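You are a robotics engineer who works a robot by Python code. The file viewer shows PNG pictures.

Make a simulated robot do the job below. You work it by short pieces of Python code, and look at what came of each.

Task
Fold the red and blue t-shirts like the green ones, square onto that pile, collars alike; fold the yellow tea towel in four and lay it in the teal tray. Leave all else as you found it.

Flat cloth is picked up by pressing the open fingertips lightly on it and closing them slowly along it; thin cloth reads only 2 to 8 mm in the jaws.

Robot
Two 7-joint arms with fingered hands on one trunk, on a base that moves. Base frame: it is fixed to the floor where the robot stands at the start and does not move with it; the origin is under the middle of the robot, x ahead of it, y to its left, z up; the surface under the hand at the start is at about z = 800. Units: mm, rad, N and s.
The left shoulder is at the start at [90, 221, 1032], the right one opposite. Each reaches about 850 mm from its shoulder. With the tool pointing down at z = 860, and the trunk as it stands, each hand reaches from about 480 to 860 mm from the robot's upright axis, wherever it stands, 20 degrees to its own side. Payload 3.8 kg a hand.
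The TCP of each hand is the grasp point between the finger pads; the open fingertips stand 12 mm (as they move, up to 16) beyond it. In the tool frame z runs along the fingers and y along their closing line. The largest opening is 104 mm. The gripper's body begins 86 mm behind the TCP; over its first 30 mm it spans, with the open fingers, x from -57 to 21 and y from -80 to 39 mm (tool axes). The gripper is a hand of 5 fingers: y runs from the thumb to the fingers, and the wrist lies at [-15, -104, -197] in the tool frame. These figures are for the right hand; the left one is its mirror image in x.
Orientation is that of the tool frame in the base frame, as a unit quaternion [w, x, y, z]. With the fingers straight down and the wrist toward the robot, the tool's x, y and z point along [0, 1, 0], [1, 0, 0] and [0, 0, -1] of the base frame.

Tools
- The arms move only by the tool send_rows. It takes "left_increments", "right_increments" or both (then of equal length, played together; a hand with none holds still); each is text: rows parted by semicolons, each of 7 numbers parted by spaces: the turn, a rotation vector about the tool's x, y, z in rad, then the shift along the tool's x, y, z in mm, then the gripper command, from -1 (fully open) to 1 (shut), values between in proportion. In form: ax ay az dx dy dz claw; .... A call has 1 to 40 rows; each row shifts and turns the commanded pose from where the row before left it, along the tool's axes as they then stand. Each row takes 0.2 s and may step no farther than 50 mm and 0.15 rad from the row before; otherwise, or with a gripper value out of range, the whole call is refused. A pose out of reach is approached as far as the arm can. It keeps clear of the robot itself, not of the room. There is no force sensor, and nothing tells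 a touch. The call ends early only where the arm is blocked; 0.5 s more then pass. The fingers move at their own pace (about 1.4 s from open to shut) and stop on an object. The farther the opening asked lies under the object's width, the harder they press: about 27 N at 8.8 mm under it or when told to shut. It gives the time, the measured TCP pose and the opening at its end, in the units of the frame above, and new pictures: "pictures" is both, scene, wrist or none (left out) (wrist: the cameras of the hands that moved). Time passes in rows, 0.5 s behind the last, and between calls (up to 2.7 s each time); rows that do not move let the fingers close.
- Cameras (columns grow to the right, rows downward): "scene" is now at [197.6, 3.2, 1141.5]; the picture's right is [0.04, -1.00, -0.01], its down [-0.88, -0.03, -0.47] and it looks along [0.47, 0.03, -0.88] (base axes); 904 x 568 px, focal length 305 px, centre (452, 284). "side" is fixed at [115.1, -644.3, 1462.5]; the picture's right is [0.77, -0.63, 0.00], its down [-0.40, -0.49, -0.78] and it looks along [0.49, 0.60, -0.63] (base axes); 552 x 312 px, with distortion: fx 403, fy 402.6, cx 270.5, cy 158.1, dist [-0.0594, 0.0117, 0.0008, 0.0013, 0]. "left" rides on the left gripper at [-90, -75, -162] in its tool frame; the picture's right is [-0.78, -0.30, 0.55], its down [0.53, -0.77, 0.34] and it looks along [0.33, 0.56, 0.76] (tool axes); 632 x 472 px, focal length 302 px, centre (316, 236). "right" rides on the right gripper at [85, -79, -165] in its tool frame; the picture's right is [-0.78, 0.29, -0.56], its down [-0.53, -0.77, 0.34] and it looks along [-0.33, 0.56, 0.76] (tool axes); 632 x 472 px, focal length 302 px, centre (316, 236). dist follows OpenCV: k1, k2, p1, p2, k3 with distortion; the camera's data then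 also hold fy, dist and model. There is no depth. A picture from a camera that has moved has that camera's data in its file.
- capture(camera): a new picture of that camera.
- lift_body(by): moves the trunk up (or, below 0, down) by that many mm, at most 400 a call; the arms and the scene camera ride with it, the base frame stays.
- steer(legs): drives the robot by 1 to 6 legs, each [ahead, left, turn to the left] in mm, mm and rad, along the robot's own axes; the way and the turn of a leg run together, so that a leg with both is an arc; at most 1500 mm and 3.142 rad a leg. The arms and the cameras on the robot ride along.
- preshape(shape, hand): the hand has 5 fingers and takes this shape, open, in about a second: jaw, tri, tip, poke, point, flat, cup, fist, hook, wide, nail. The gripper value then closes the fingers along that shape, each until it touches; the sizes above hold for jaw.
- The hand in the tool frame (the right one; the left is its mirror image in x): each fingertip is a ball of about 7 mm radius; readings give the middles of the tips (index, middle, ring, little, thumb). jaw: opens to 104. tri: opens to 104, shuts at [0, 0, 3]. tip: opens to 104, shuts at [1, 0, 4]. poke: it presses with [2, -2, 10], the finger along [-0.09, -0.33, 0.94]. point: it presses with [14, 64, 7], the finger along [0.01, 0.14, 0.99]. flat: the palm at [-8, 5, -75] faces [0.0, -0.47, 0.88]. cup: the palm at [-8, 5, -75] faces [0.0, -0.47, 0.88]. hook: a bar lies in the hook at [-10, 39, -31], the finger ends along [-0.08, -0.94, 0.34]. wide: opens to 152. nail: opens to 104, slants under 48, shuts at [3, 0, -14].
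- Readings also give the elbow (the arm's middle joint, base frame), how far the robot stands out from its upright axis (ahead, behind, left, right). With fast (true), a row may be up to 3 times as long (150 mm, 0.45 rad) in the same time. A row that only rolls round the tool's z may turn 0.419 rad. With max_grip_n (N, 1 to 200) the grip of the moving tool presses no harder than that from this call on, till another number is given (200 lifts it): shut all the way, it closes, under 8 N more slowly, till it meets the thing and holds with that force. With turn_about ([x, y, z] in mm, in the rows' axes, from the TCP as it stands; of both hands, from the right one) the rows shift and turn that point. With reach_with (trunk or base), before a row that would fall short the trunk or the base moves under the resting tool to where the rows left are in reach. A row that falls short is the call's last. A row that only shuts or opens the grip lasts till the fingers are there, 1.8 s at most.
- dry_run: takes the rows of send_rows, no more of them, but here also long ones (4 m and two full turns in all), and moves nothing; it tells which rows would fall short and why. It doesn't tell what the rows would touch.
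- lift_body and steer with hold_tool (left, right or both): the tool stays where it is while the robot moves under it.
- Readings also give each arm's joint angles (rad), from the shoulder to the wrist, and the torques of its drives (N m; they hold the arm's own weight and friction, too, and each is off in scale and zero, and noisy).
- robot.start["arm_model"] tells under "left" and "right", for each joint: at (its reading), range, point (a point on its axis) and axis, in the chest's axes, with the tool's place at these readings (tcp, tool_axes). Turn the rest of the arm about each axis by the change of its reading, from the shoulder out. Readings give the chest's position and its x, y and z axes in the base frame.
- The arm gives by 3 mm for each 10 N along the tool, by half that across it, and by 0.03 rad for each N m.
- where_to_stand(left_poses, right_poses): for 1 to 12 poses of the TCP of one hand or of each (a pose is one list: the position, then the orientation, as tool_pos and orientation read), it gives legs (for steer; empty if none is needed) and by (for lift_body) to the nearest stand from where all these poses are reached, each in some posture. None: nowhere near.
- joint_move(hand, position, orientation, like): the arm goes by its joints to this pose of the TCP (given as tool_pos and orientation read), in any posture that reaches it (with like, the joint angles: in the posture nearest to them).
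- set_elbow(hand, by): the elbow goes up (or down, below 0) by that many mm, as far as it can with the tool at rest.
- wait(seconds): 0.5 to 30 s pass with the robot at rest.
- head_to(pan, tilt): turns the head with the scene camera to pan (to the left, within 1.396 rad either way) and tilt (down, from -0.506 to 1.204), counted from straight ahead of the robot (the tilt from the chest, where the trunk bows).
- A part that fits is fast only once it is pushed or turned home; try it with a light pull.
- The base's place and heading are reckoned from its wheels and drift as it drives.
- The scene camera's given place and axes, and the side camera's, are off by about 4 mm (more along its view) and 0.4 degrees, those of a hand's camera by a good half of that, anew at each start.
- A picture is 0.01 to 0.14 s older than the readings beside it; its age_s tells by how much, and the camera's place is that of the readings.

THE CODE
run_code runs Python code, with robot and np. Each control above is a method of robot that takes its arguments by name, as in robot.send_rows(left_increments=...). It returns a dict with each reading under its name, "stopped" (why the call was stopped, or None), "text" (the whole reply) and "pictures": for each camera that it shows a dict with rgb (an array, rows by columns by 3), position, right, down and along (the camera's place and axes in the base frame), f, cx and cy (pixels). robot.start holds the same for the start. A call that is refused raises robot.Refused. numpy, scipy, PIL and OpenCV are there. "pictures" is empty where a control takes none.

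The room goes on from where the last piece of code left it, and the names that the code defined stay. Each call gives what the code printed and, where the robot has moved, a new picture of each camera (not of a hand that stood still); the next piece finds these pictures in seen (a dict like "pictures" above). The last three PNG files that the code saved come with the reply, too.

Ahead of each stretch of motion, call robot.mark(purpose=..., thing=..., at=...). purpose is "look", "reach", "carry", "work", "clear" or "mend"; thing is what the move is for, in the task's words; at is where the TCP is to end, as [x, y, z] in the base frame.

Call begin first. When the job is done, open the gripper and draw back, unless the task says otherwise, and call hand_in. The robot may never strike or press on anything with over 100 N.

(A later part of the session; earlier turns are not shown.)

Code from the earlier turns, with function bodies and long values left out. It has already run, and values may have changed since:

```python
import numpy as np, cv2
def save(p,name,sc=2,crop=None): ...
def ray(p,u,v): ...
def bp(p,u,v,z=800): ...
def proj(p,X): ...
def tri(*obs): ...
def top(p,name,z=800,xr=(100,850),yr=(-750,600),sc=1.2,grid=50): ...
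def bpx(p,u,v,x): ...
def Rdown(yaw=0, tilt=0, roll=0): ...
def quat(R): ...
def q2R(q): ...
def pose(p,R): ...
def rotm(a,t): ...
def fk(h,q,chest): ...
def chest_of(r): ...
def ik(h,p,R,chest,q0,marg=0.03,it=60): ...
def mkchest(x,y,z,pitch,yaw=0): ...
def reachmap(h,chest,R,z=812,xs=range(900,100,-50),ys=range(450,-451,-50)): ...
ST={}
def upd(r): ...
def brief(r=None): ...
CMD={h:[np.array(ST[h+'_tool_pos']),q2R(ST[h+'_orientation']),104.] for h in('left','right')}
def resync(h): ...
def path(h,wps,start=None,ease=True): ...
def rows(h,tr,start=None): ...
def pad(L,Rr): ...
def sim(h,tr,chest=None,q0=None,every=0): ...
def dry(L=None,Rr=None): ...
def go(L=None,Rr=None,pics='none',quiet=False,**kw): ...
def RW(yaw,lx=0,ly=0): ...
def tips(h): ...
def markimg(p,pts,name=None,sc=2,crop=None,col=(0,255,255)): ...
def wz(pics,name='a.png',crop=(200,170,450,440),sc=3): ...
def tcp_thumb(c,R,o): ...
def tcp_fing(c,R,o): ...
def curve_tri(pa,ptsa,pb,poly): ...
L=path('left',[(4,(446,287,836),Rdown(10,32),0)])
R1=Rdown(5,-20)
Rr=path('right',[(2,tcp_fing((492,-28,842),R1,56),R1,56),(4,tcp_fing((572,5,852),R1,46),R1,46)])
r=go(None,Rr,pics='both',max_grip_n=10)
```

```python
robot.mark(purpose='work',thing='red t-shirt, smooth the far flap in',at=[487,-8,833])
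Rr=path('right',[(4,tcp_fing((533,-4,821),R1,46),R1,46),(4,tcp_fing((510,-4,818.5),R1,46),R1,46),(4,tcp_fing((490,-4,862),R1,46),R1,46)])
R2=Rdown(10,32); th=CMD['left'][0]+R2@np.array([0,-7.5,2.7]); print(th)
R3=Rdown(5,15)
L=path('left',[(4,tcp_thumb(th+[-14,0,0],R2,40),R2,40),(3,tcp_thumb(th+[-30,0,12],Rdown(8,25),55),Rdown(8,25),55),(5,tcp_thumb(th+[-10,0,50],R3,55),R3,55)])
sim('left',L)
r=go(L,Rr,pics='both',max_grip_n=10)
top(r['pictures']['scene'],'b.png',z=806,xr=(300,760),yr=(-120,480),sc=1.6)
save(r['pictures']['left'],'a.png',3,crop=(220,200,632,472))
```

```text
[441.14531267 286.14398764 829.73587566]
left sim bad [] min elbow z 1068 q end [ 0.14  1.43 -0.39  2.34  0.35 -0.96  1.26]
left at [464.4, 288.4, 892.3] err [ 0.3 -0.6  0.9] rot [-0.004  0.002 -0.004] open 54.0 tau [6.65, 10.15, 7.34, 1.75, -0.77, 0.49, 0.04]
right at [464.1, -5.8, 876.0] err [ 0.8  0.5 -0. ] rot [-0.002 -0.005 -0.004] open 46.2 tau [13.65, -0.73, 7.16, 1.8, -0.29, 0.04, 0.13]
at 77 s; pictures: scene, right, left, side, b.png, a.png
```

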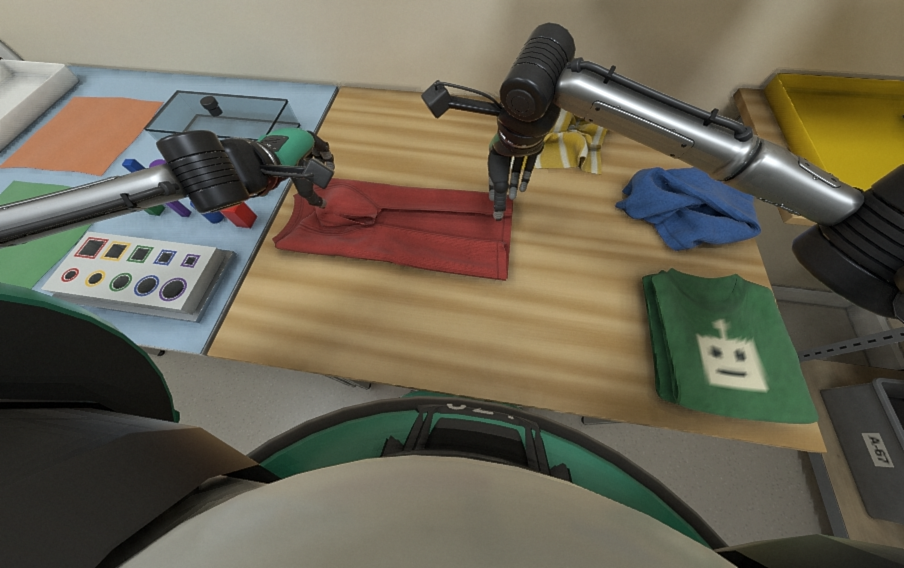

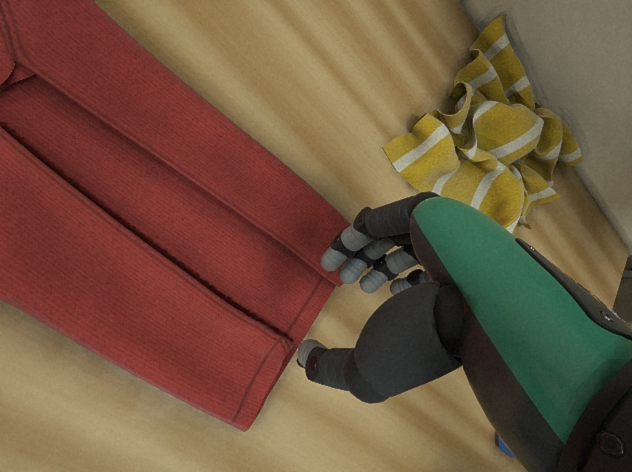

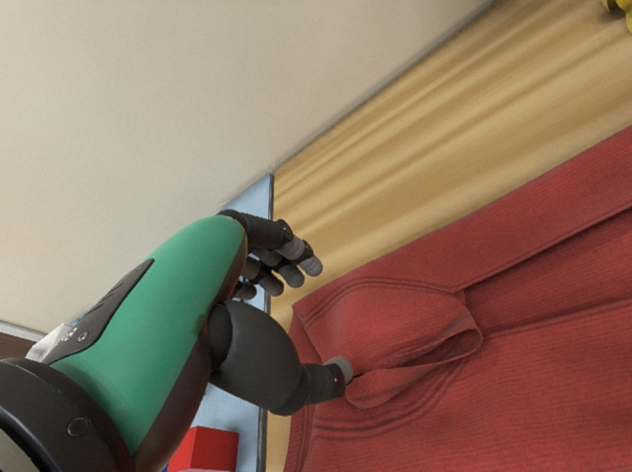

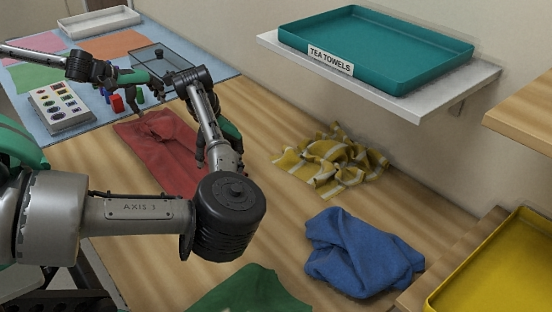

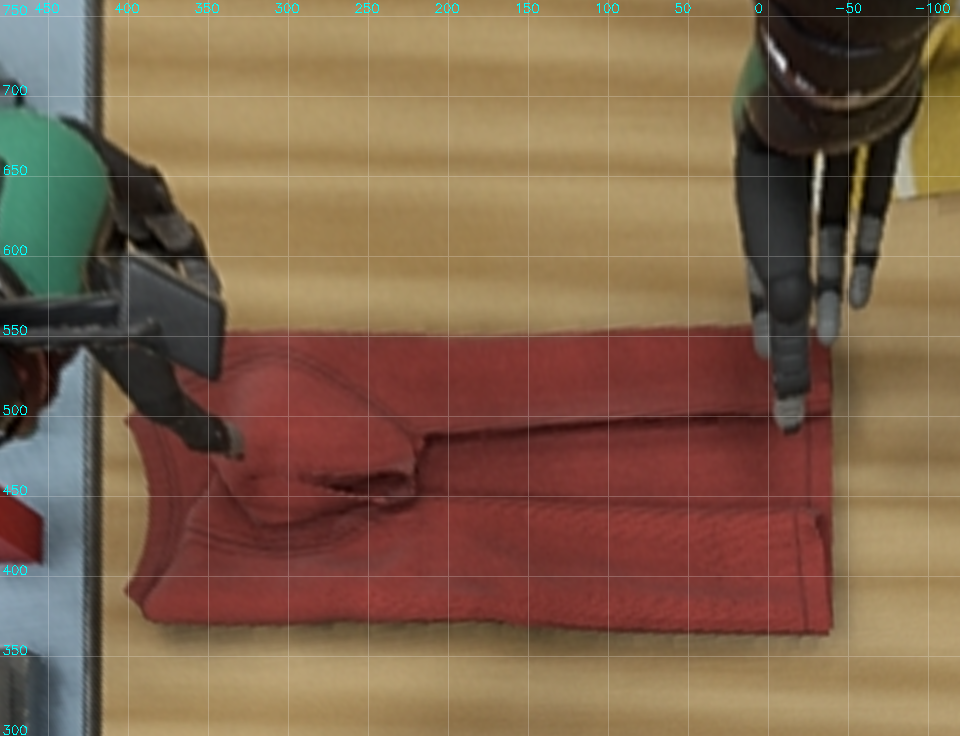

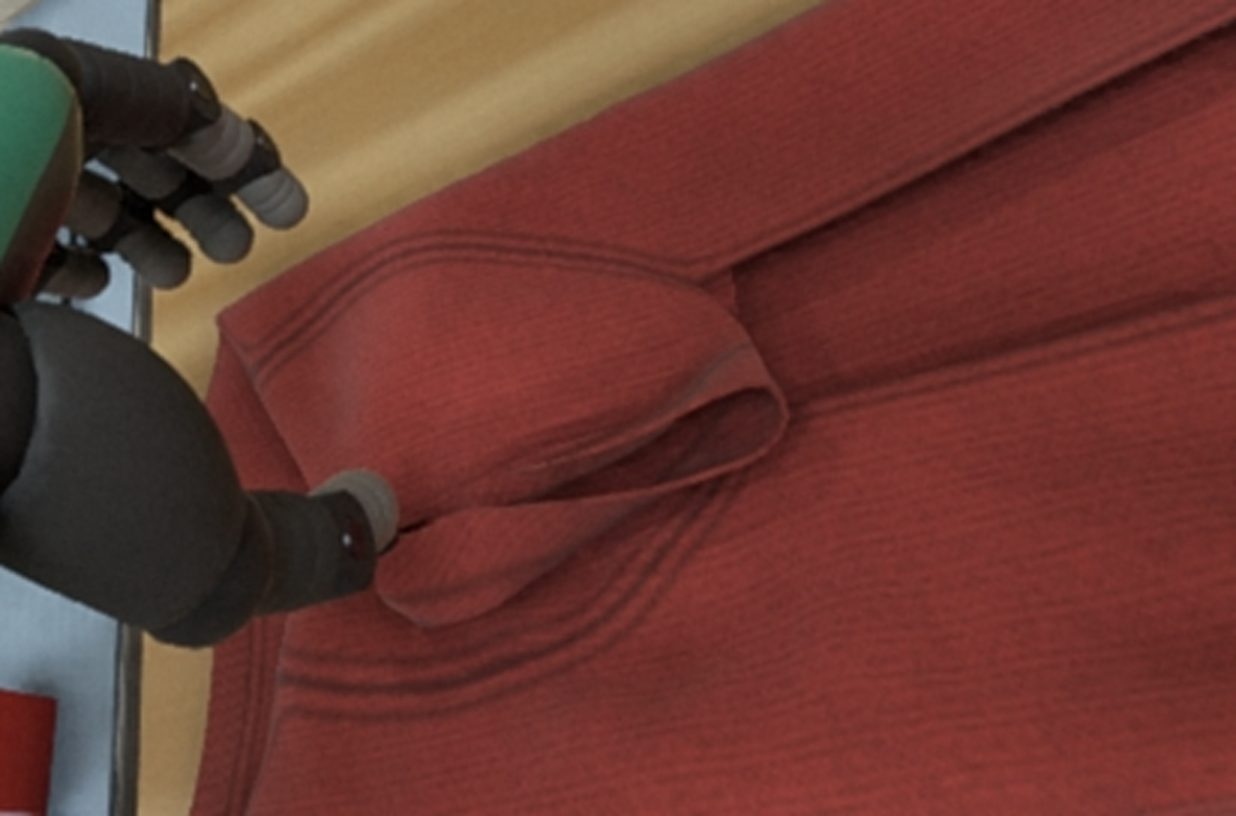

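```python
print(tri((seen['left'],220+785/3,200+410/3),(seen['scene'],377,213)))
R1=Rdown(5,-15)
robot.mark(purpose='work',thing='red t-shirt, smooth the cuff flat',at=[370,285,845])
L=path('left',[(5,tcp_fing((497,262,842),R1,55),R1,55),(2,tcp_fing((478,264,829),R1,55),R1,55),(5,tcp_fing((412,282,827),Rdown(-10,-12),55),Rdown(-10,-12),55),(3,tcp_fing((400,280,865),Rdown(-25,-8),55),Rdown(-25,-8),55)])
sim('left',L);dry(L)
```

```text
(array([443.6, 208.6, 841.4]), [array([ 3.7, -9.9]), array([-2.8,  2. ])])
left sim bad [] min elbow z 1022 q end [ 0.17  1.85 -0.45  2.33  1.28 -0.61  0.42]
left 15 max step [17.199  0.105]
every row is in reach
left fingertips at the last pose, as now bent (base frame): [[397.0, 274.0, 866.0], [405.0, 290.0, 866.0], [413.0, 304.0, 870.0], [423.0, 316.0, 881.0], [337.0, 309.0, 877.0]]
at 77 s; pictures: scene, side
```

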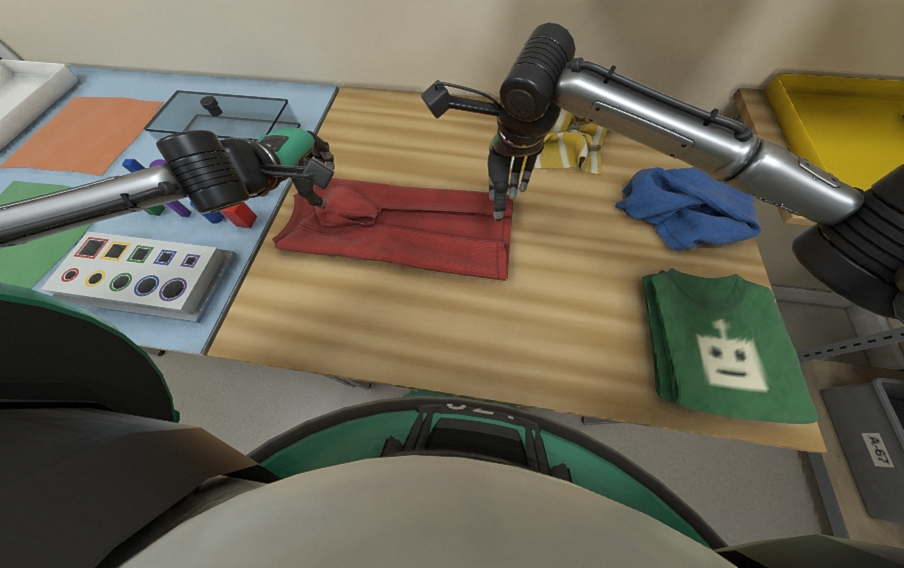

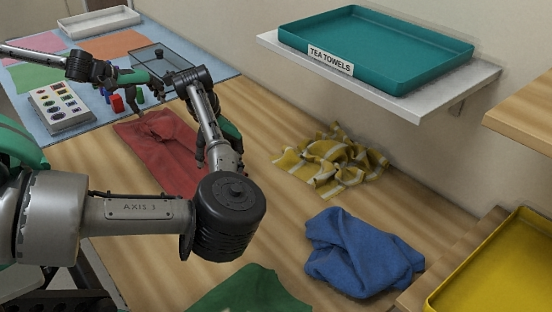

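```python
L=path('left',[(5,tcp_fing((492,226,842),R1,55),R1,55),(2,tcp_fing((470,228,828),R1,55),R1,55),(2,tcp_fing((446,246,827),Rdown(-3,-14),55),Rdown(-3,-14),55),(4,tcp_fing((408,288,827),Rdown(-15,-12),55),Rdown(-15,-12),55),(3,tcp_fing((400,290,868),Rdown(-30,-8),55),Rdown(-30,-8),55)])
r=go(L,None,pics='both',max_grip_n=10)
top(r['pictures']['scene'],'b.png',z=806,xr=(300,760),yr=(-120,480),sc=1.6)
save(r['pictures']['left'],'a.png',3,crop=(150,100,562,400))
```

```text
left at [372.1, 306.1, 877.3] err [ 1.2 -0.7  0.5] rot [-0.007  0.001 -0.004] open 54.0 tau [6.03, 10.34, 6.52, -1.93, 0.02, 0.88, 0.01]
at 80 s; pictures: scene, left, side, b.png, a.png
```

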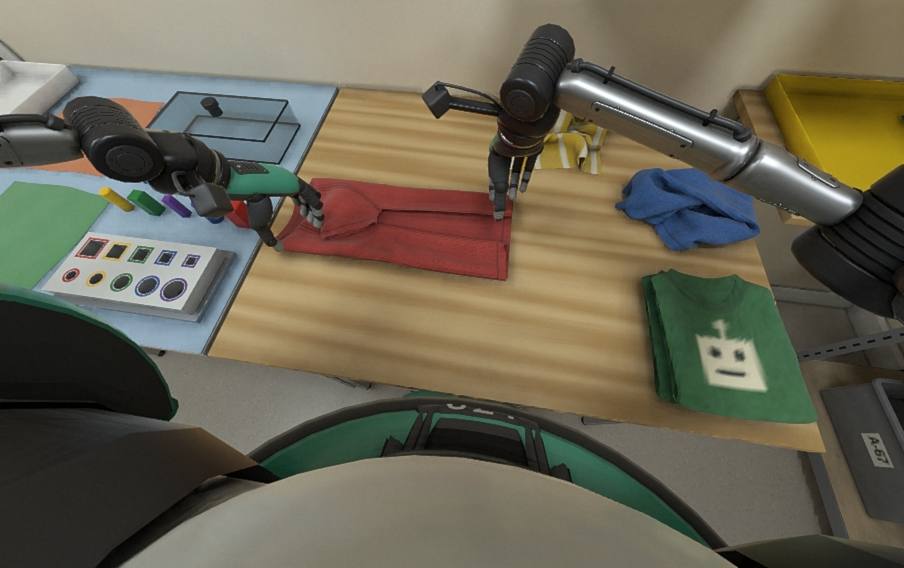

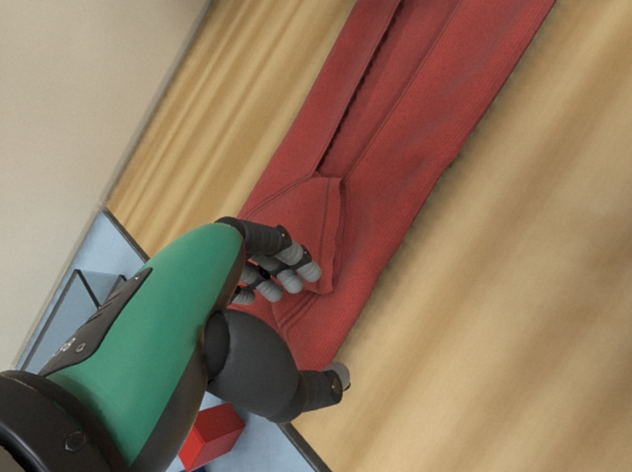

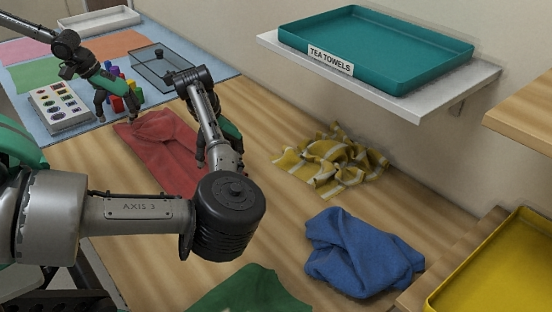

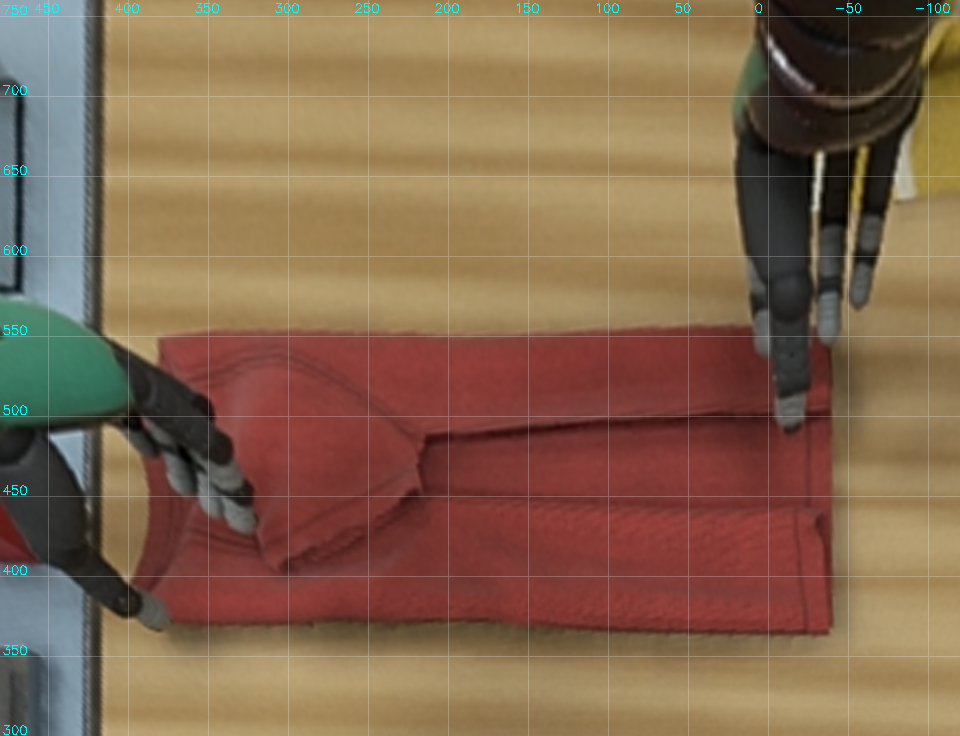

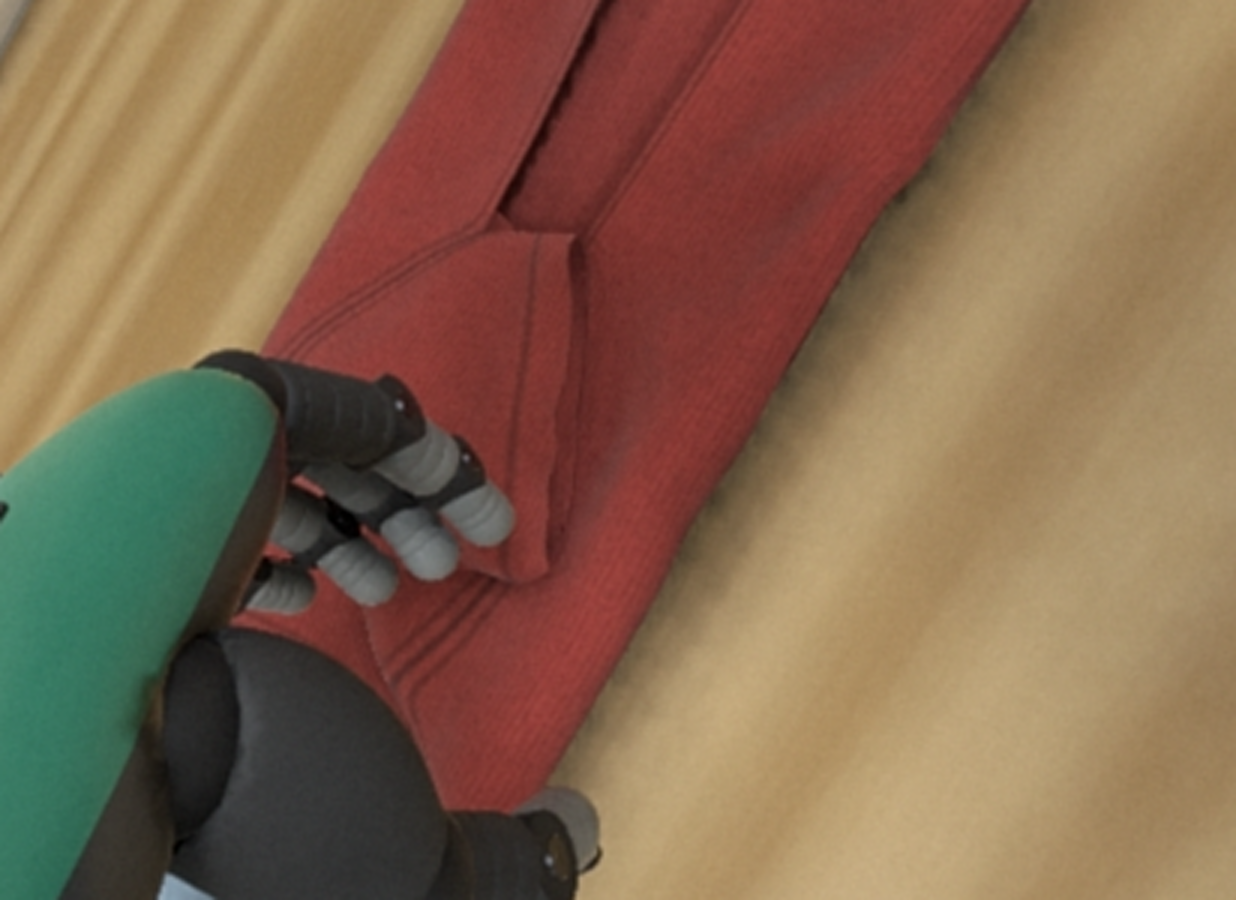

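```python
RL=Rdown(-90,-4); RR=Rdown(90,3)
pL=np.array([520,-19,814.]); pR=np.array([400,-19,814.5])
L=path('left',[(9,(490,90,885),RW(-75,0,0),44),(5,pL+[0,3,28],RL,44),(3,pL,RL,44)])
Rr=path('right',[(9,(405,-30,872),Rdown(70,0),44),(5,pR+[0,0,28],RR,44),(3,pR,RR,44)])
def RY(yaw,ly): return RW(yaw,0,ly)
L2=path('left',[(8,(520,-70,930),RY(-90,5),0),(6,(520,10,1000),RY(-90,-8),0),(10,(520,205,850),RY(-90,-25),0)],start=L[-1])
R2=path('right',[(8,(400,-70,930),RY(90,5),0),(6,(400,10,1000),RY(90,-8),0),(10,(400,205,850),RY(90,-20),0)],start=Rr[-1])
sim('left',L+L2,every=4);sim('right',Rr+R2,every=4);dry(L+L2,Rr+R2)
```

```text
0 [388. 281. 879.] [ 0.15  1.67 -0.34  2.25  1.41 -0.75  0.09] elb [  71.  513. 1188.] wr [ 333.  340. 1088.]
4 [448. 182. 884.] [ 0.56  0.95 -0.49  2.03  1.24 -1.28 -0.28] elb [ 145.  450. 1015.] wr [ 410.  268. 1087.]
8 [490.  90. 885.] [ 0.81  0.63 -0.67  1.75  1.28 -1.37 -0.59] elb [219. 378. 992.] wr [ 477.  195. 1082.]
12 [518.  -7. 852.] [ 0.98  0.31 -0.85  1.39  1.22 -1.38 -0.77] elb [274. 288. 998.] wr [ 528.   87. 1055.]
16 [520. -19. 814.] [ 0.97  0.25 -0.89  1.27  1.21 -1.33 -0.88] elb [274. 271. 993.] wr [ 535.   72. 1018.]
20 [520. -62. 875.] [ 1.08  0.15 -0.9   1.27  1.19 -1.41 -0.75] elb [ 294.  243. 1017.] wr [ 535.   27. 1080.]
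24 [520. -70. 930.] [ 1.17  0.12 -0.88  1.28  1.22 -1.5  -0.68] elb [ 307.  235. 1040.] wr [ 535.   17. 1135.]
28 [520. -25. 988.] [ 1.14  0.26 -0.72  1.43  1.36 -1.54 -0.7 ] elb [ 301.  277. 1038.] wr [ 535.   92. 1178.]
32 [520.  43. 995.] [ 1.03  0.42 -0.57  1.51  1.5  -1.55 -0.82] elb [ 276.  324. 1021.] wr [ 535.  184. 1167.]
36 [520. 118. 948.] [ 0.85  0.55 -0.43  1.48  1.64 -1.54 -1.06] elb [235. 362. 996.] wr [ 535.  279. 1103.]
40 [520. 205. 850.] [ 0.71  0.59 -0.33  1.18  1.75 -1.58 -1.48] elb [206. 377. 979.] wr [535. 383. 985.]
left sim bad [] min elbow z 979 q end [ 0.71  0.59 -0.33  1.18  1.75 -1.58 -1.48]
0 [454. -12. 876.] [ 1.27  0.52 -1.32  1.84  0.95 -1.51  1.04] elb [ 291. -340. 1065.] wr [ 420.  -39. 1096.]
4 [421. -26. 875.] [ 1.21  0.74 -1.32  2.06  1.   -1.21  0.58] elb [ 256. -396. 1067.] wr [ 383.  -93. 1085.]
8 [405. -30. 872.] [ 1.18  0.87 -1.33  2.09  1.25 -0.95 -0.06] elb [ 231. -425. 1072.] wr [ 383. -133. 1069.]
12 [400. -20. 850.] [ 1.15  0.82 -1.34  1.96  1.48 -0.92 -0.5 ] elb [ 237. -414. 1062.] wr [ 408. -134. 1043.]
16 [400. -19. 814.] [ 1.1   0.79 -1.37  1.88  1.52 -0.89 -0.66] elb [ 236. -407. 1048.] wr [ 415. -134. 1006.]
20 [400. -62. 875.] [ 1.16  0.95 -1.28  1.99  1.68 -0.98 -0.71] elb [ 215. -441. 1078.] wr [ 415. -180. 1065.]
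24 [400. -70. 930.] [ 1.23  0.99 -1.21  2.04  1.77 -1.05 -0.68] elb [ 212. -450. 1097.] wr [ 415. -191. 1117.]
28 [400. -25. 988.] [ 1.44  0.76 -1.23  2.    1.69 -1.25 -0.39] elb [ 269. -403. 1121.] wr [ 415. -116. 1191.]
32 [400.  43. 995.] [ 1.55  0.48 -1.31  1.85  1.6  -1.34 -0.23] elb [ 315. -330. 1138.] wr [ 415.  -24. 1207.]
36 [400. 118. 948.] [ 1.55  0.19 -1.43  1.62  1.5  -1.31 -0.17] elb [ 334. -249. 1131.] wr [ 415.   69. 1166.]
40 [400. 205. 850.] [ 1.44 -0.18 -1.58  1.16  1.4  -1.22 -0.23] elb [ 317. -139. 1099.] wr [ 415.  174. 1071.]
right sim bad [] min elbow z 1048 q end [ 1.44 -0.18 -1.58  1.16  1.4  -1.22 -0.23]
left 40 max step [37.667  0.089]
right 40 max step [37.667  0.131]
every row is in reach
left fingertips at the last pose, as now bent (base frame): [[514.0, 172.0, 862.0], [531.0, 172.0, 862.0], [547.0, 172.0, 866.0], [562.0, 176.0, 878.0], [520.0, 235.0, 833.0]]
right fingertips at the last pose, as now bent (base frame): [[395.0, 232.0, 837.0], [412.0, 232.0, 837.0], [428.0, 233.0, 839.0], [444.0, 241.0, 851.0], [401.0, 175.0, 858.0]]
at 80 s; pictures: scene, side
```

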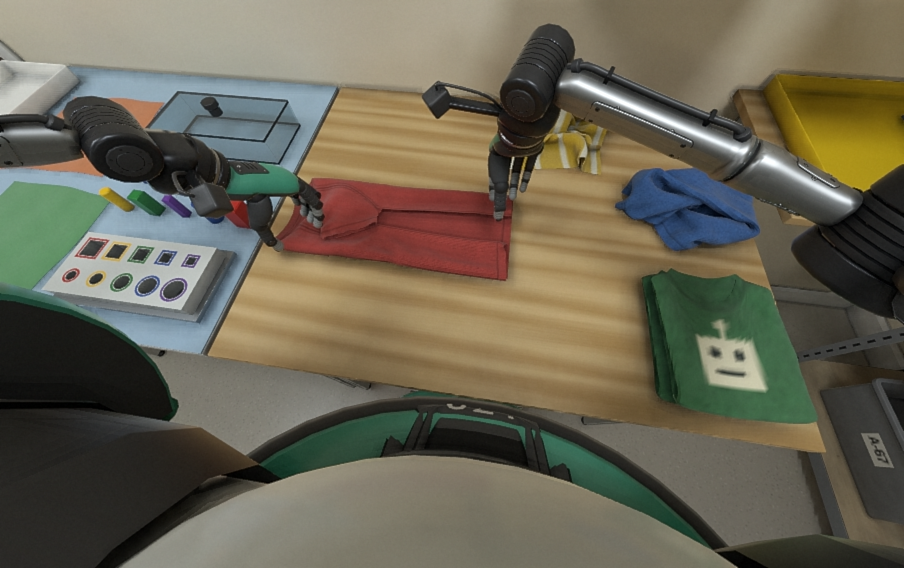

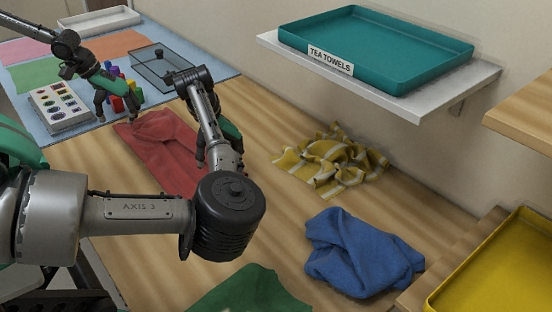

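```python
robot.mark(purpose='reach',thing='red t-shirt, hem',at=[400,-19,814])
r=go(L,Rr,pics='wrist',max_grip_n=10); print(tips('left').round(1),tips('right').round(1))
wz(r['pictures'],sc=3)
```

```text
left at [520.0, -20.3, 818.0] err [ 0.  -1.3  4. ] rot [-0.008  0.    -0.004] open 43.3 tau [12.65, 0.11, 4.76, 3.62, 0.44, 0.35, -0.04]
right at [401.0, -17.9, 815.8] err [1.  1.1 1.3] rot [ 0.004 -0.006 -0.   ] open 44.4 tau [9.45, 2.37, 5.6, 2.19, 0.16, 0.24, 0.13]
[[513.8 -48.8 812.4]
 [530.5 -48.1 812.3]
 [547.  -50.  815.9]
 [561.1 -52.8 828.3]
 [520.   10.2 817.1]] [[394.7  11.6 812.9]
 [412.2  11.  814.2]
 [427.6  12.4 817.2]
 [444.1  14.3 829.4]
 [401.4 -47.4 811.6]]
at 84 s; pictures: scene, right, left, side, a.png
```

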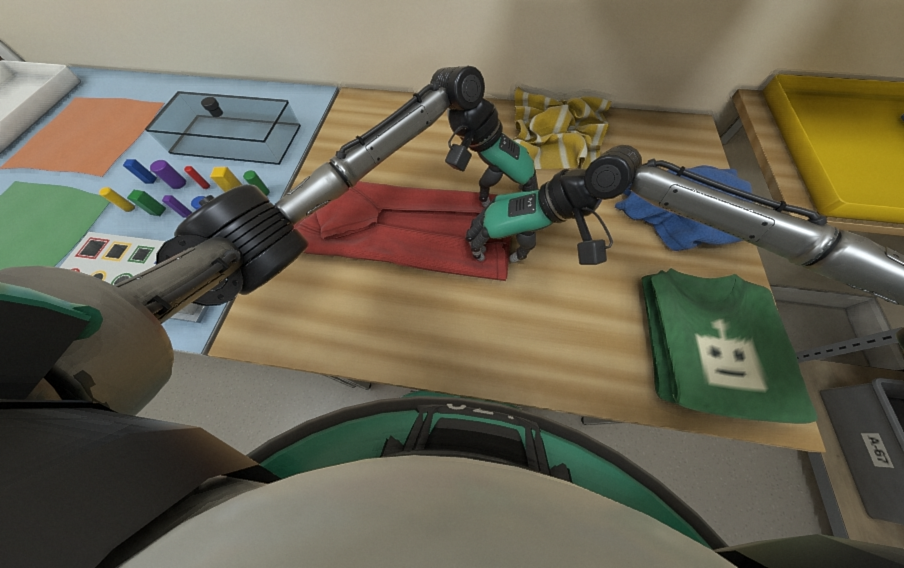

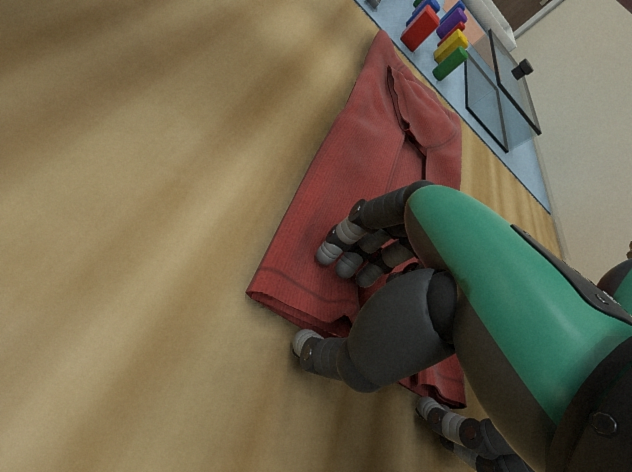

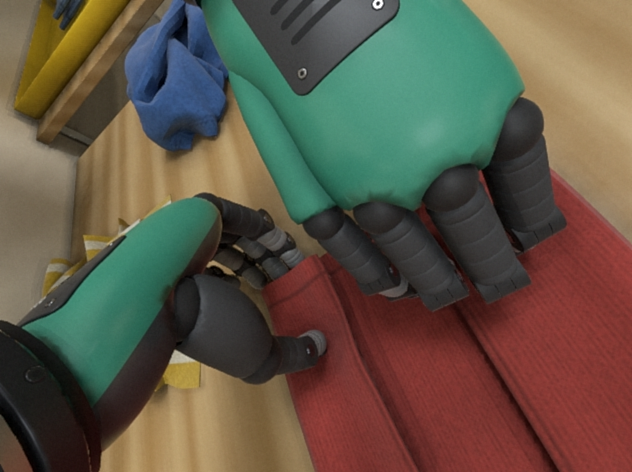

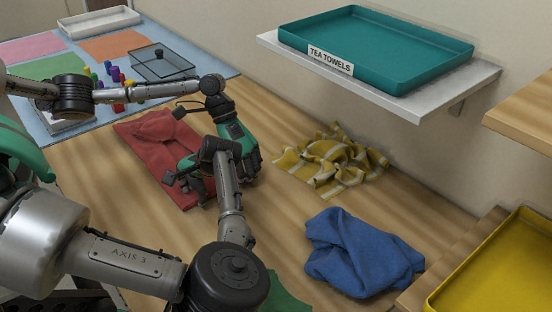

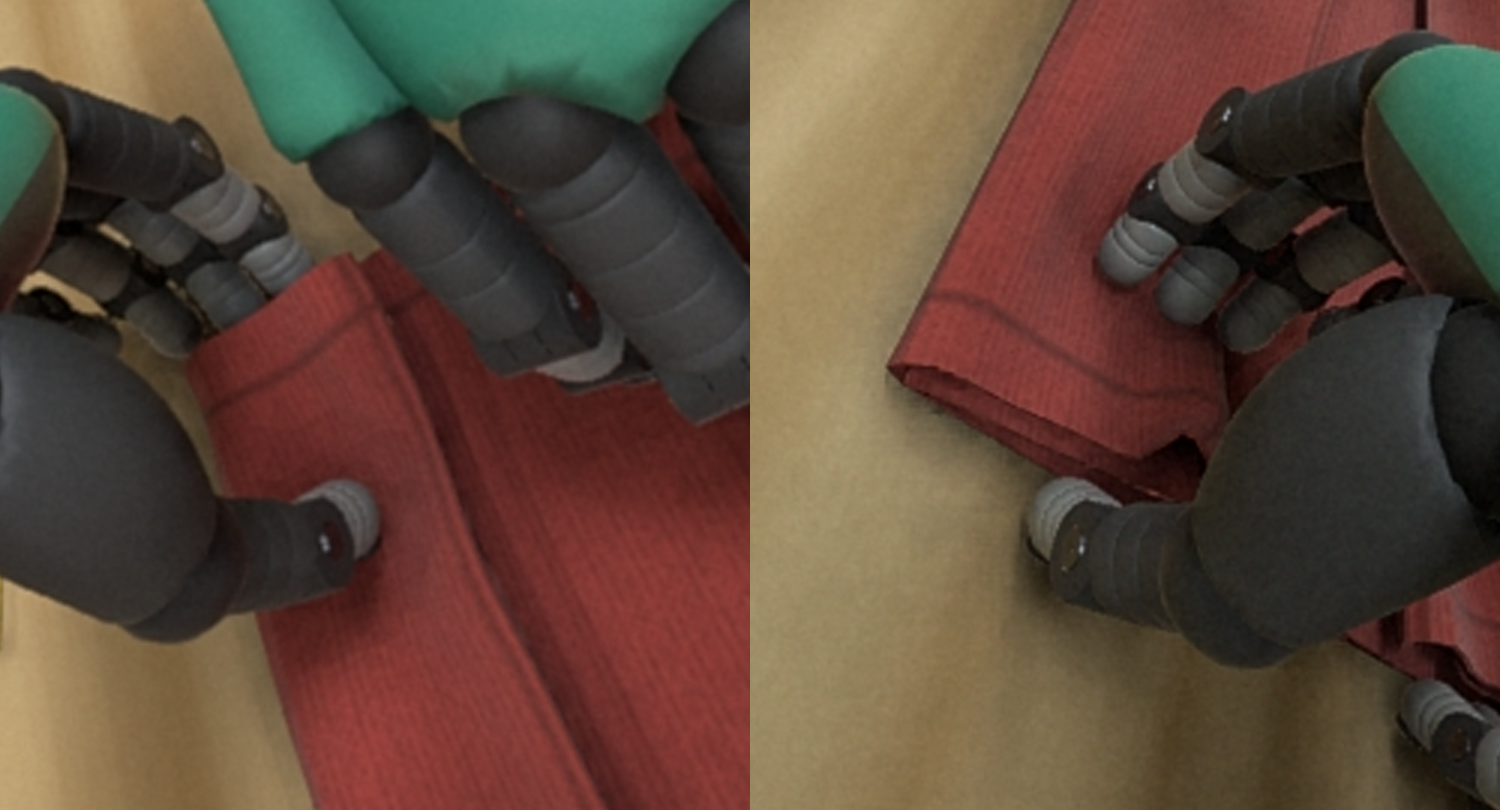

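```python
robot.mark(purpose='work',thing='red t-shirt, pinch the hem',at=[400,-1,813])
L=path('left',[(1,None,None,None),(8,(520,-1,814.5),RL,0),(1,None,None,0)])
Rr=path('right',[(1,(400,-19,812.5),RR,44),(8,(400,-1,812),RR,0),(1,None,None,0)])
r=go(L,Rr,pics='wrist',max_grip_n=12); print(ST['left_fingertips'],ST['right_fingertips'])
wz(r['pictures'],sc=3)
```

```text
left at [519.3, -2.2, 817.8] err [-0.7 -1.2  3.3] rot [-0.004  0.002 -0.006] open 8.5 tau [14.59, 0.94, 5.49, 3.28, 0.41, 0.38, 0.03]
right at [401.4, 0.2, 815.8] err [1.4 1.2 3.8] rot [ 0.006 -0.006 -0.   ] open 11.8 tau [8.96, 0.85, 4.34, 1.38, -0.07, 0.1, 0.12]
[[-5.6, 10.9, 3.9], [10.3, 11.3, 4.7], [27.3, 7.9, 1.2], [43.5, 8.8, -11.4], [-1.1, -5.0, 0.8]] [[6.6, 9.7, 3.3], [-10.9, 11.3, 2.7], [-26.5, 8.1, 0.1], [-43.4, 10.0, -11.9], [0.5, -6.5, 0.7]]
at 88 s; pictures: scene, right, left, side, a.png
```

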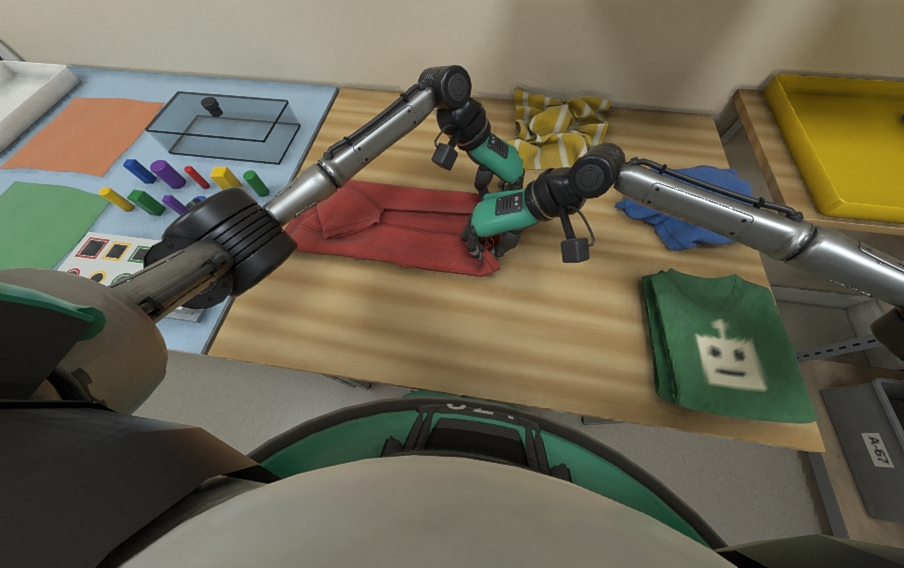

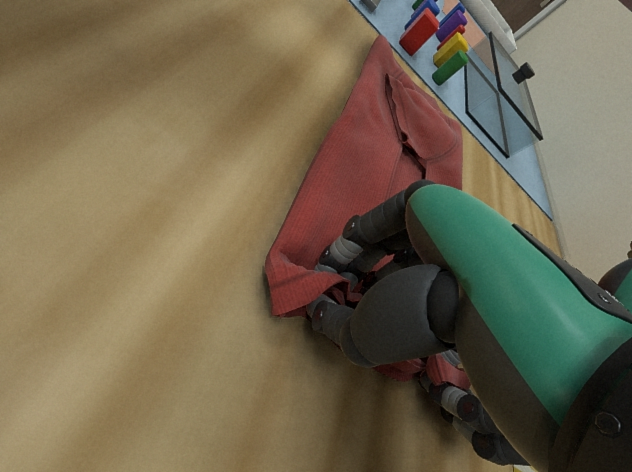

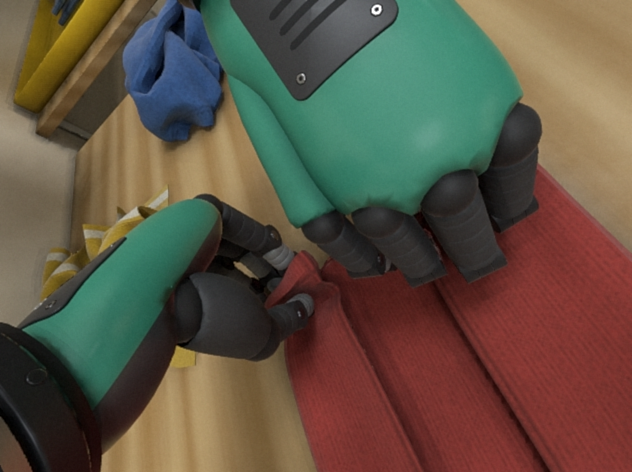

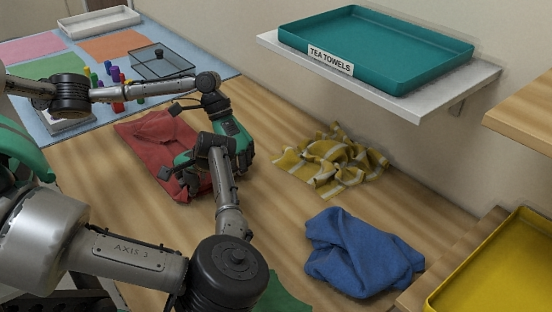

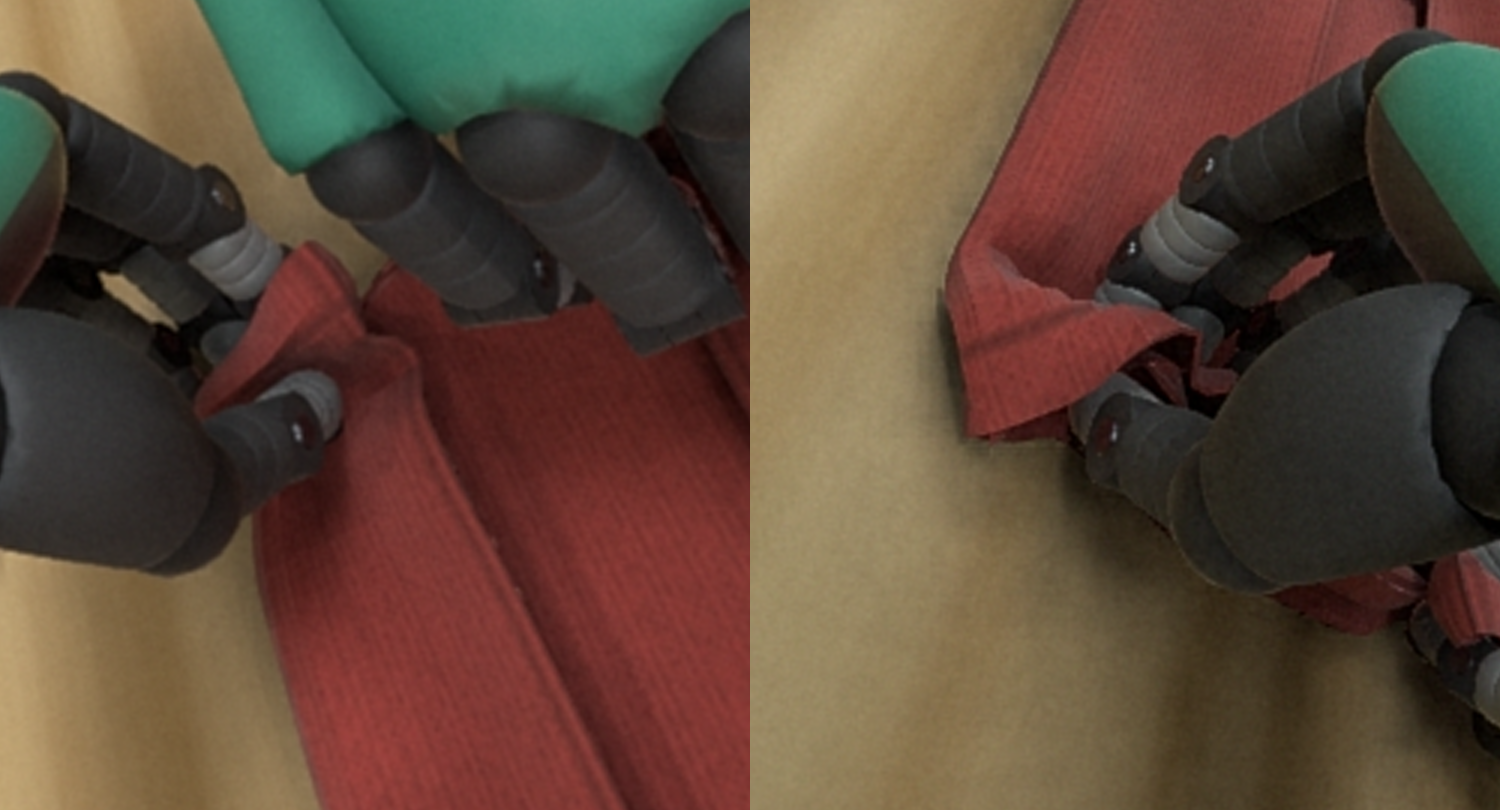

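```python
robot.mark(purpose='work',thing='red t-shirt, fold hem to shoulders',at=[400,20,955])
L=path('left',[(3,(518,-25,850),RY(-90,6),0),(5,(515,-105,880),RY(-90,10),0)])
Rr=path('right',[(3,(398,-25,850),RY(90,6),0),(5,(395,-105,880),RY(90,10),0)])
r=go(L,Rr,pics='both')
a=top(r['pictures']['scene'],'a.png',z=806,xr=(300,660),yr=(-220,480),sc=1.6)
```

```text
left at [514.9, -106.1, 882.2] err [-0.1 -1.1  2.2] rot [-0.006  0.    -0.004] open 7.8 tau [15.18, -1.61, 6.3, 3.87, 0.36, 0.71, 0.02]
right at [395.9, -104.8, 880.0] err [0.9 0.2 0. ] rot [ 0.004 -0.002 -0.002] open 5.9 tau [9.95, 3.42, 6.47, 1.54, 0.53, 0.23, 0.22]
at 90 s; pictures: scene, right, left, side, a.png
```

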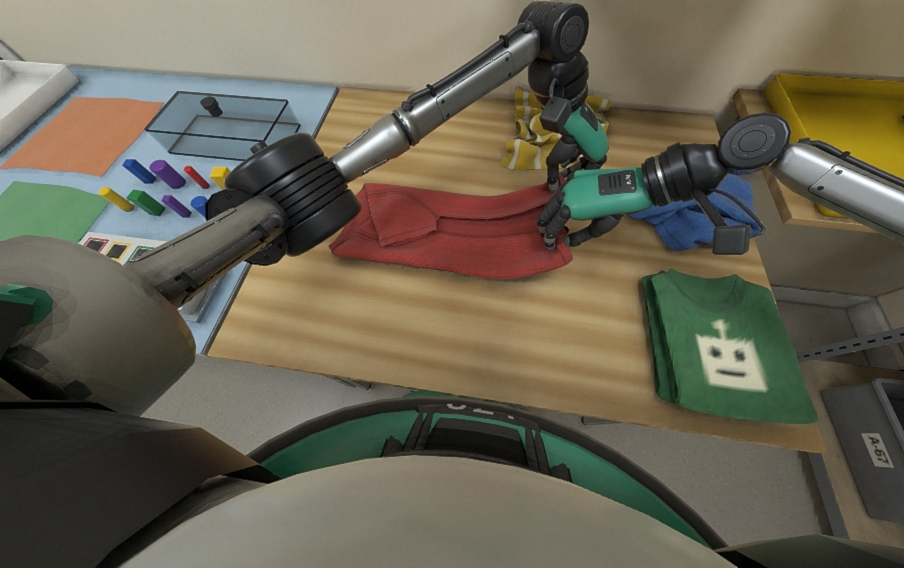

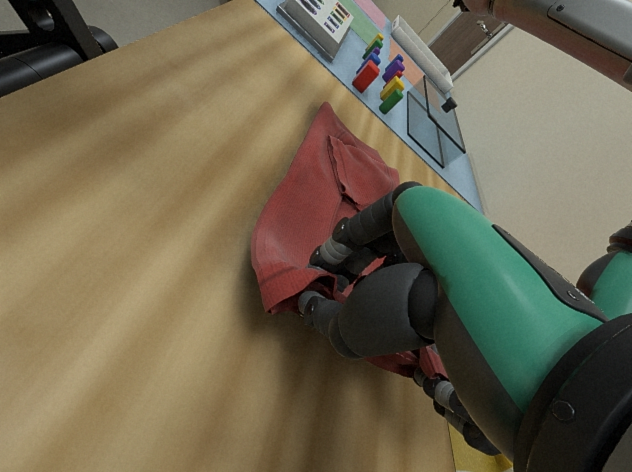

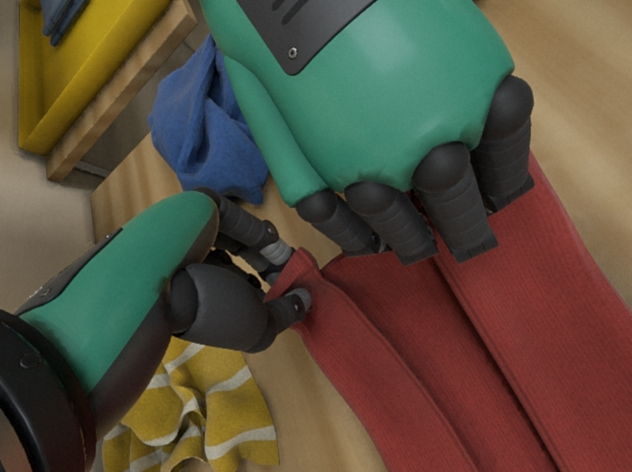

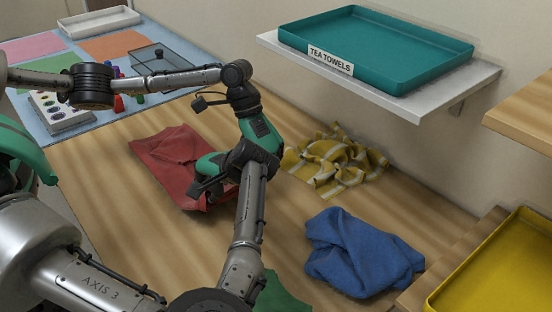

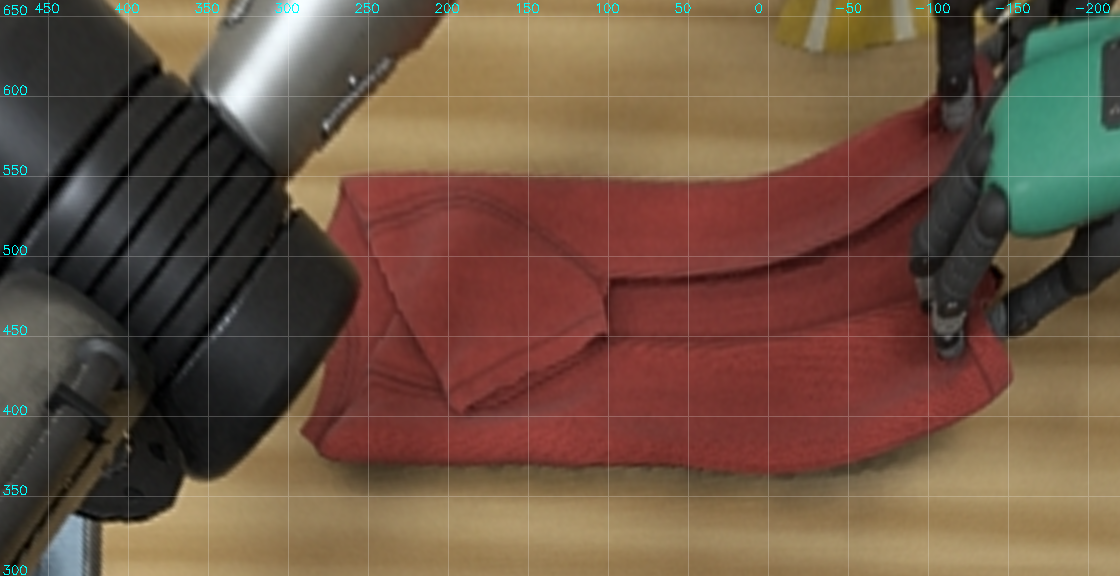

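```python
robot.mark(purpose='work',thing='red t-shirt, fold hem to shoulders',at=[401,210,855])
L=path('left',[(4,(518,-25,938),RY(-90,3),0),(4,(521,60,962),RY(-90,-8),0),(4,(521,145,910),RY(-90,-20),0),(4,(521,205,858),RY(-90,-30),0)])
Rr=path('right',[(4,(398,-25,938),RY(90,3),0),(4,(401,60,962),RY(90,-8),0),(4,(401,145,910),RY(90,-20),0),(4,(401,205,858),RY(90,-28),0)])
sim('left',L);sim('right',Rr);dry(L,Rr)
r=go(L,Rr,pics='both')
a=top(r['pictures']['scene'],'a.png',z=812,xr=(300,660),yr=(-120,480),sc=1.6)
save(robot.capture(camera='side')['pictures']['side'],'b.png',5,crop=(100,70,300,220))
```

```text
left sim bad [] min elbow z 981 q end [ 0.72  0.6  -0.34  1.13  1.85 -1.59 -1.52]
right sim bad [] min elbow z 1087 q end [ 1.48 -0.31 -1.59  1.    1.41 -1.35 -0.26]
left 16 max step [27.431  0.052]
right 16 max step [27.431  0.052]
every row is in reach
left fingertips at the last pose, as now bent (base frame): [[516.0, 194.0, 861.0], [532.0, 194.0, 861.0], [549.0, 199.0, 862.0], [564.0, 204.0, 873.0], [521.0, 208.0, 856.0]]
right fingertips at the last pose, as now bent (base frame): [[396.0, 213.0, 850.0], [413.0, 212.0, 850.0], [429.0, 210.0, 856.0], [444.0, 217.0, 866.0], [401.0, 200.0, 860.0]]
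left at [521.3, 205.0, 858.8] err [0.3 0.  0.8] rot [-0.005 -0.001 -0.002] open 7.8 tau [14.34, 5.37, 4.73, 4.2, 1.02, 0.29, -0.1]
right at [401.9, 205.6, 857.9] err [ 0.9  0.6 -0.1] rot [-0.    -0.002 -0.001] open 5.2 tau [12.86, -2.4, 5.67, 1.14, 0.0, 0.18, 0.19]
at 94 s; pictures: scene, right, left, side, a.png, b.png
```

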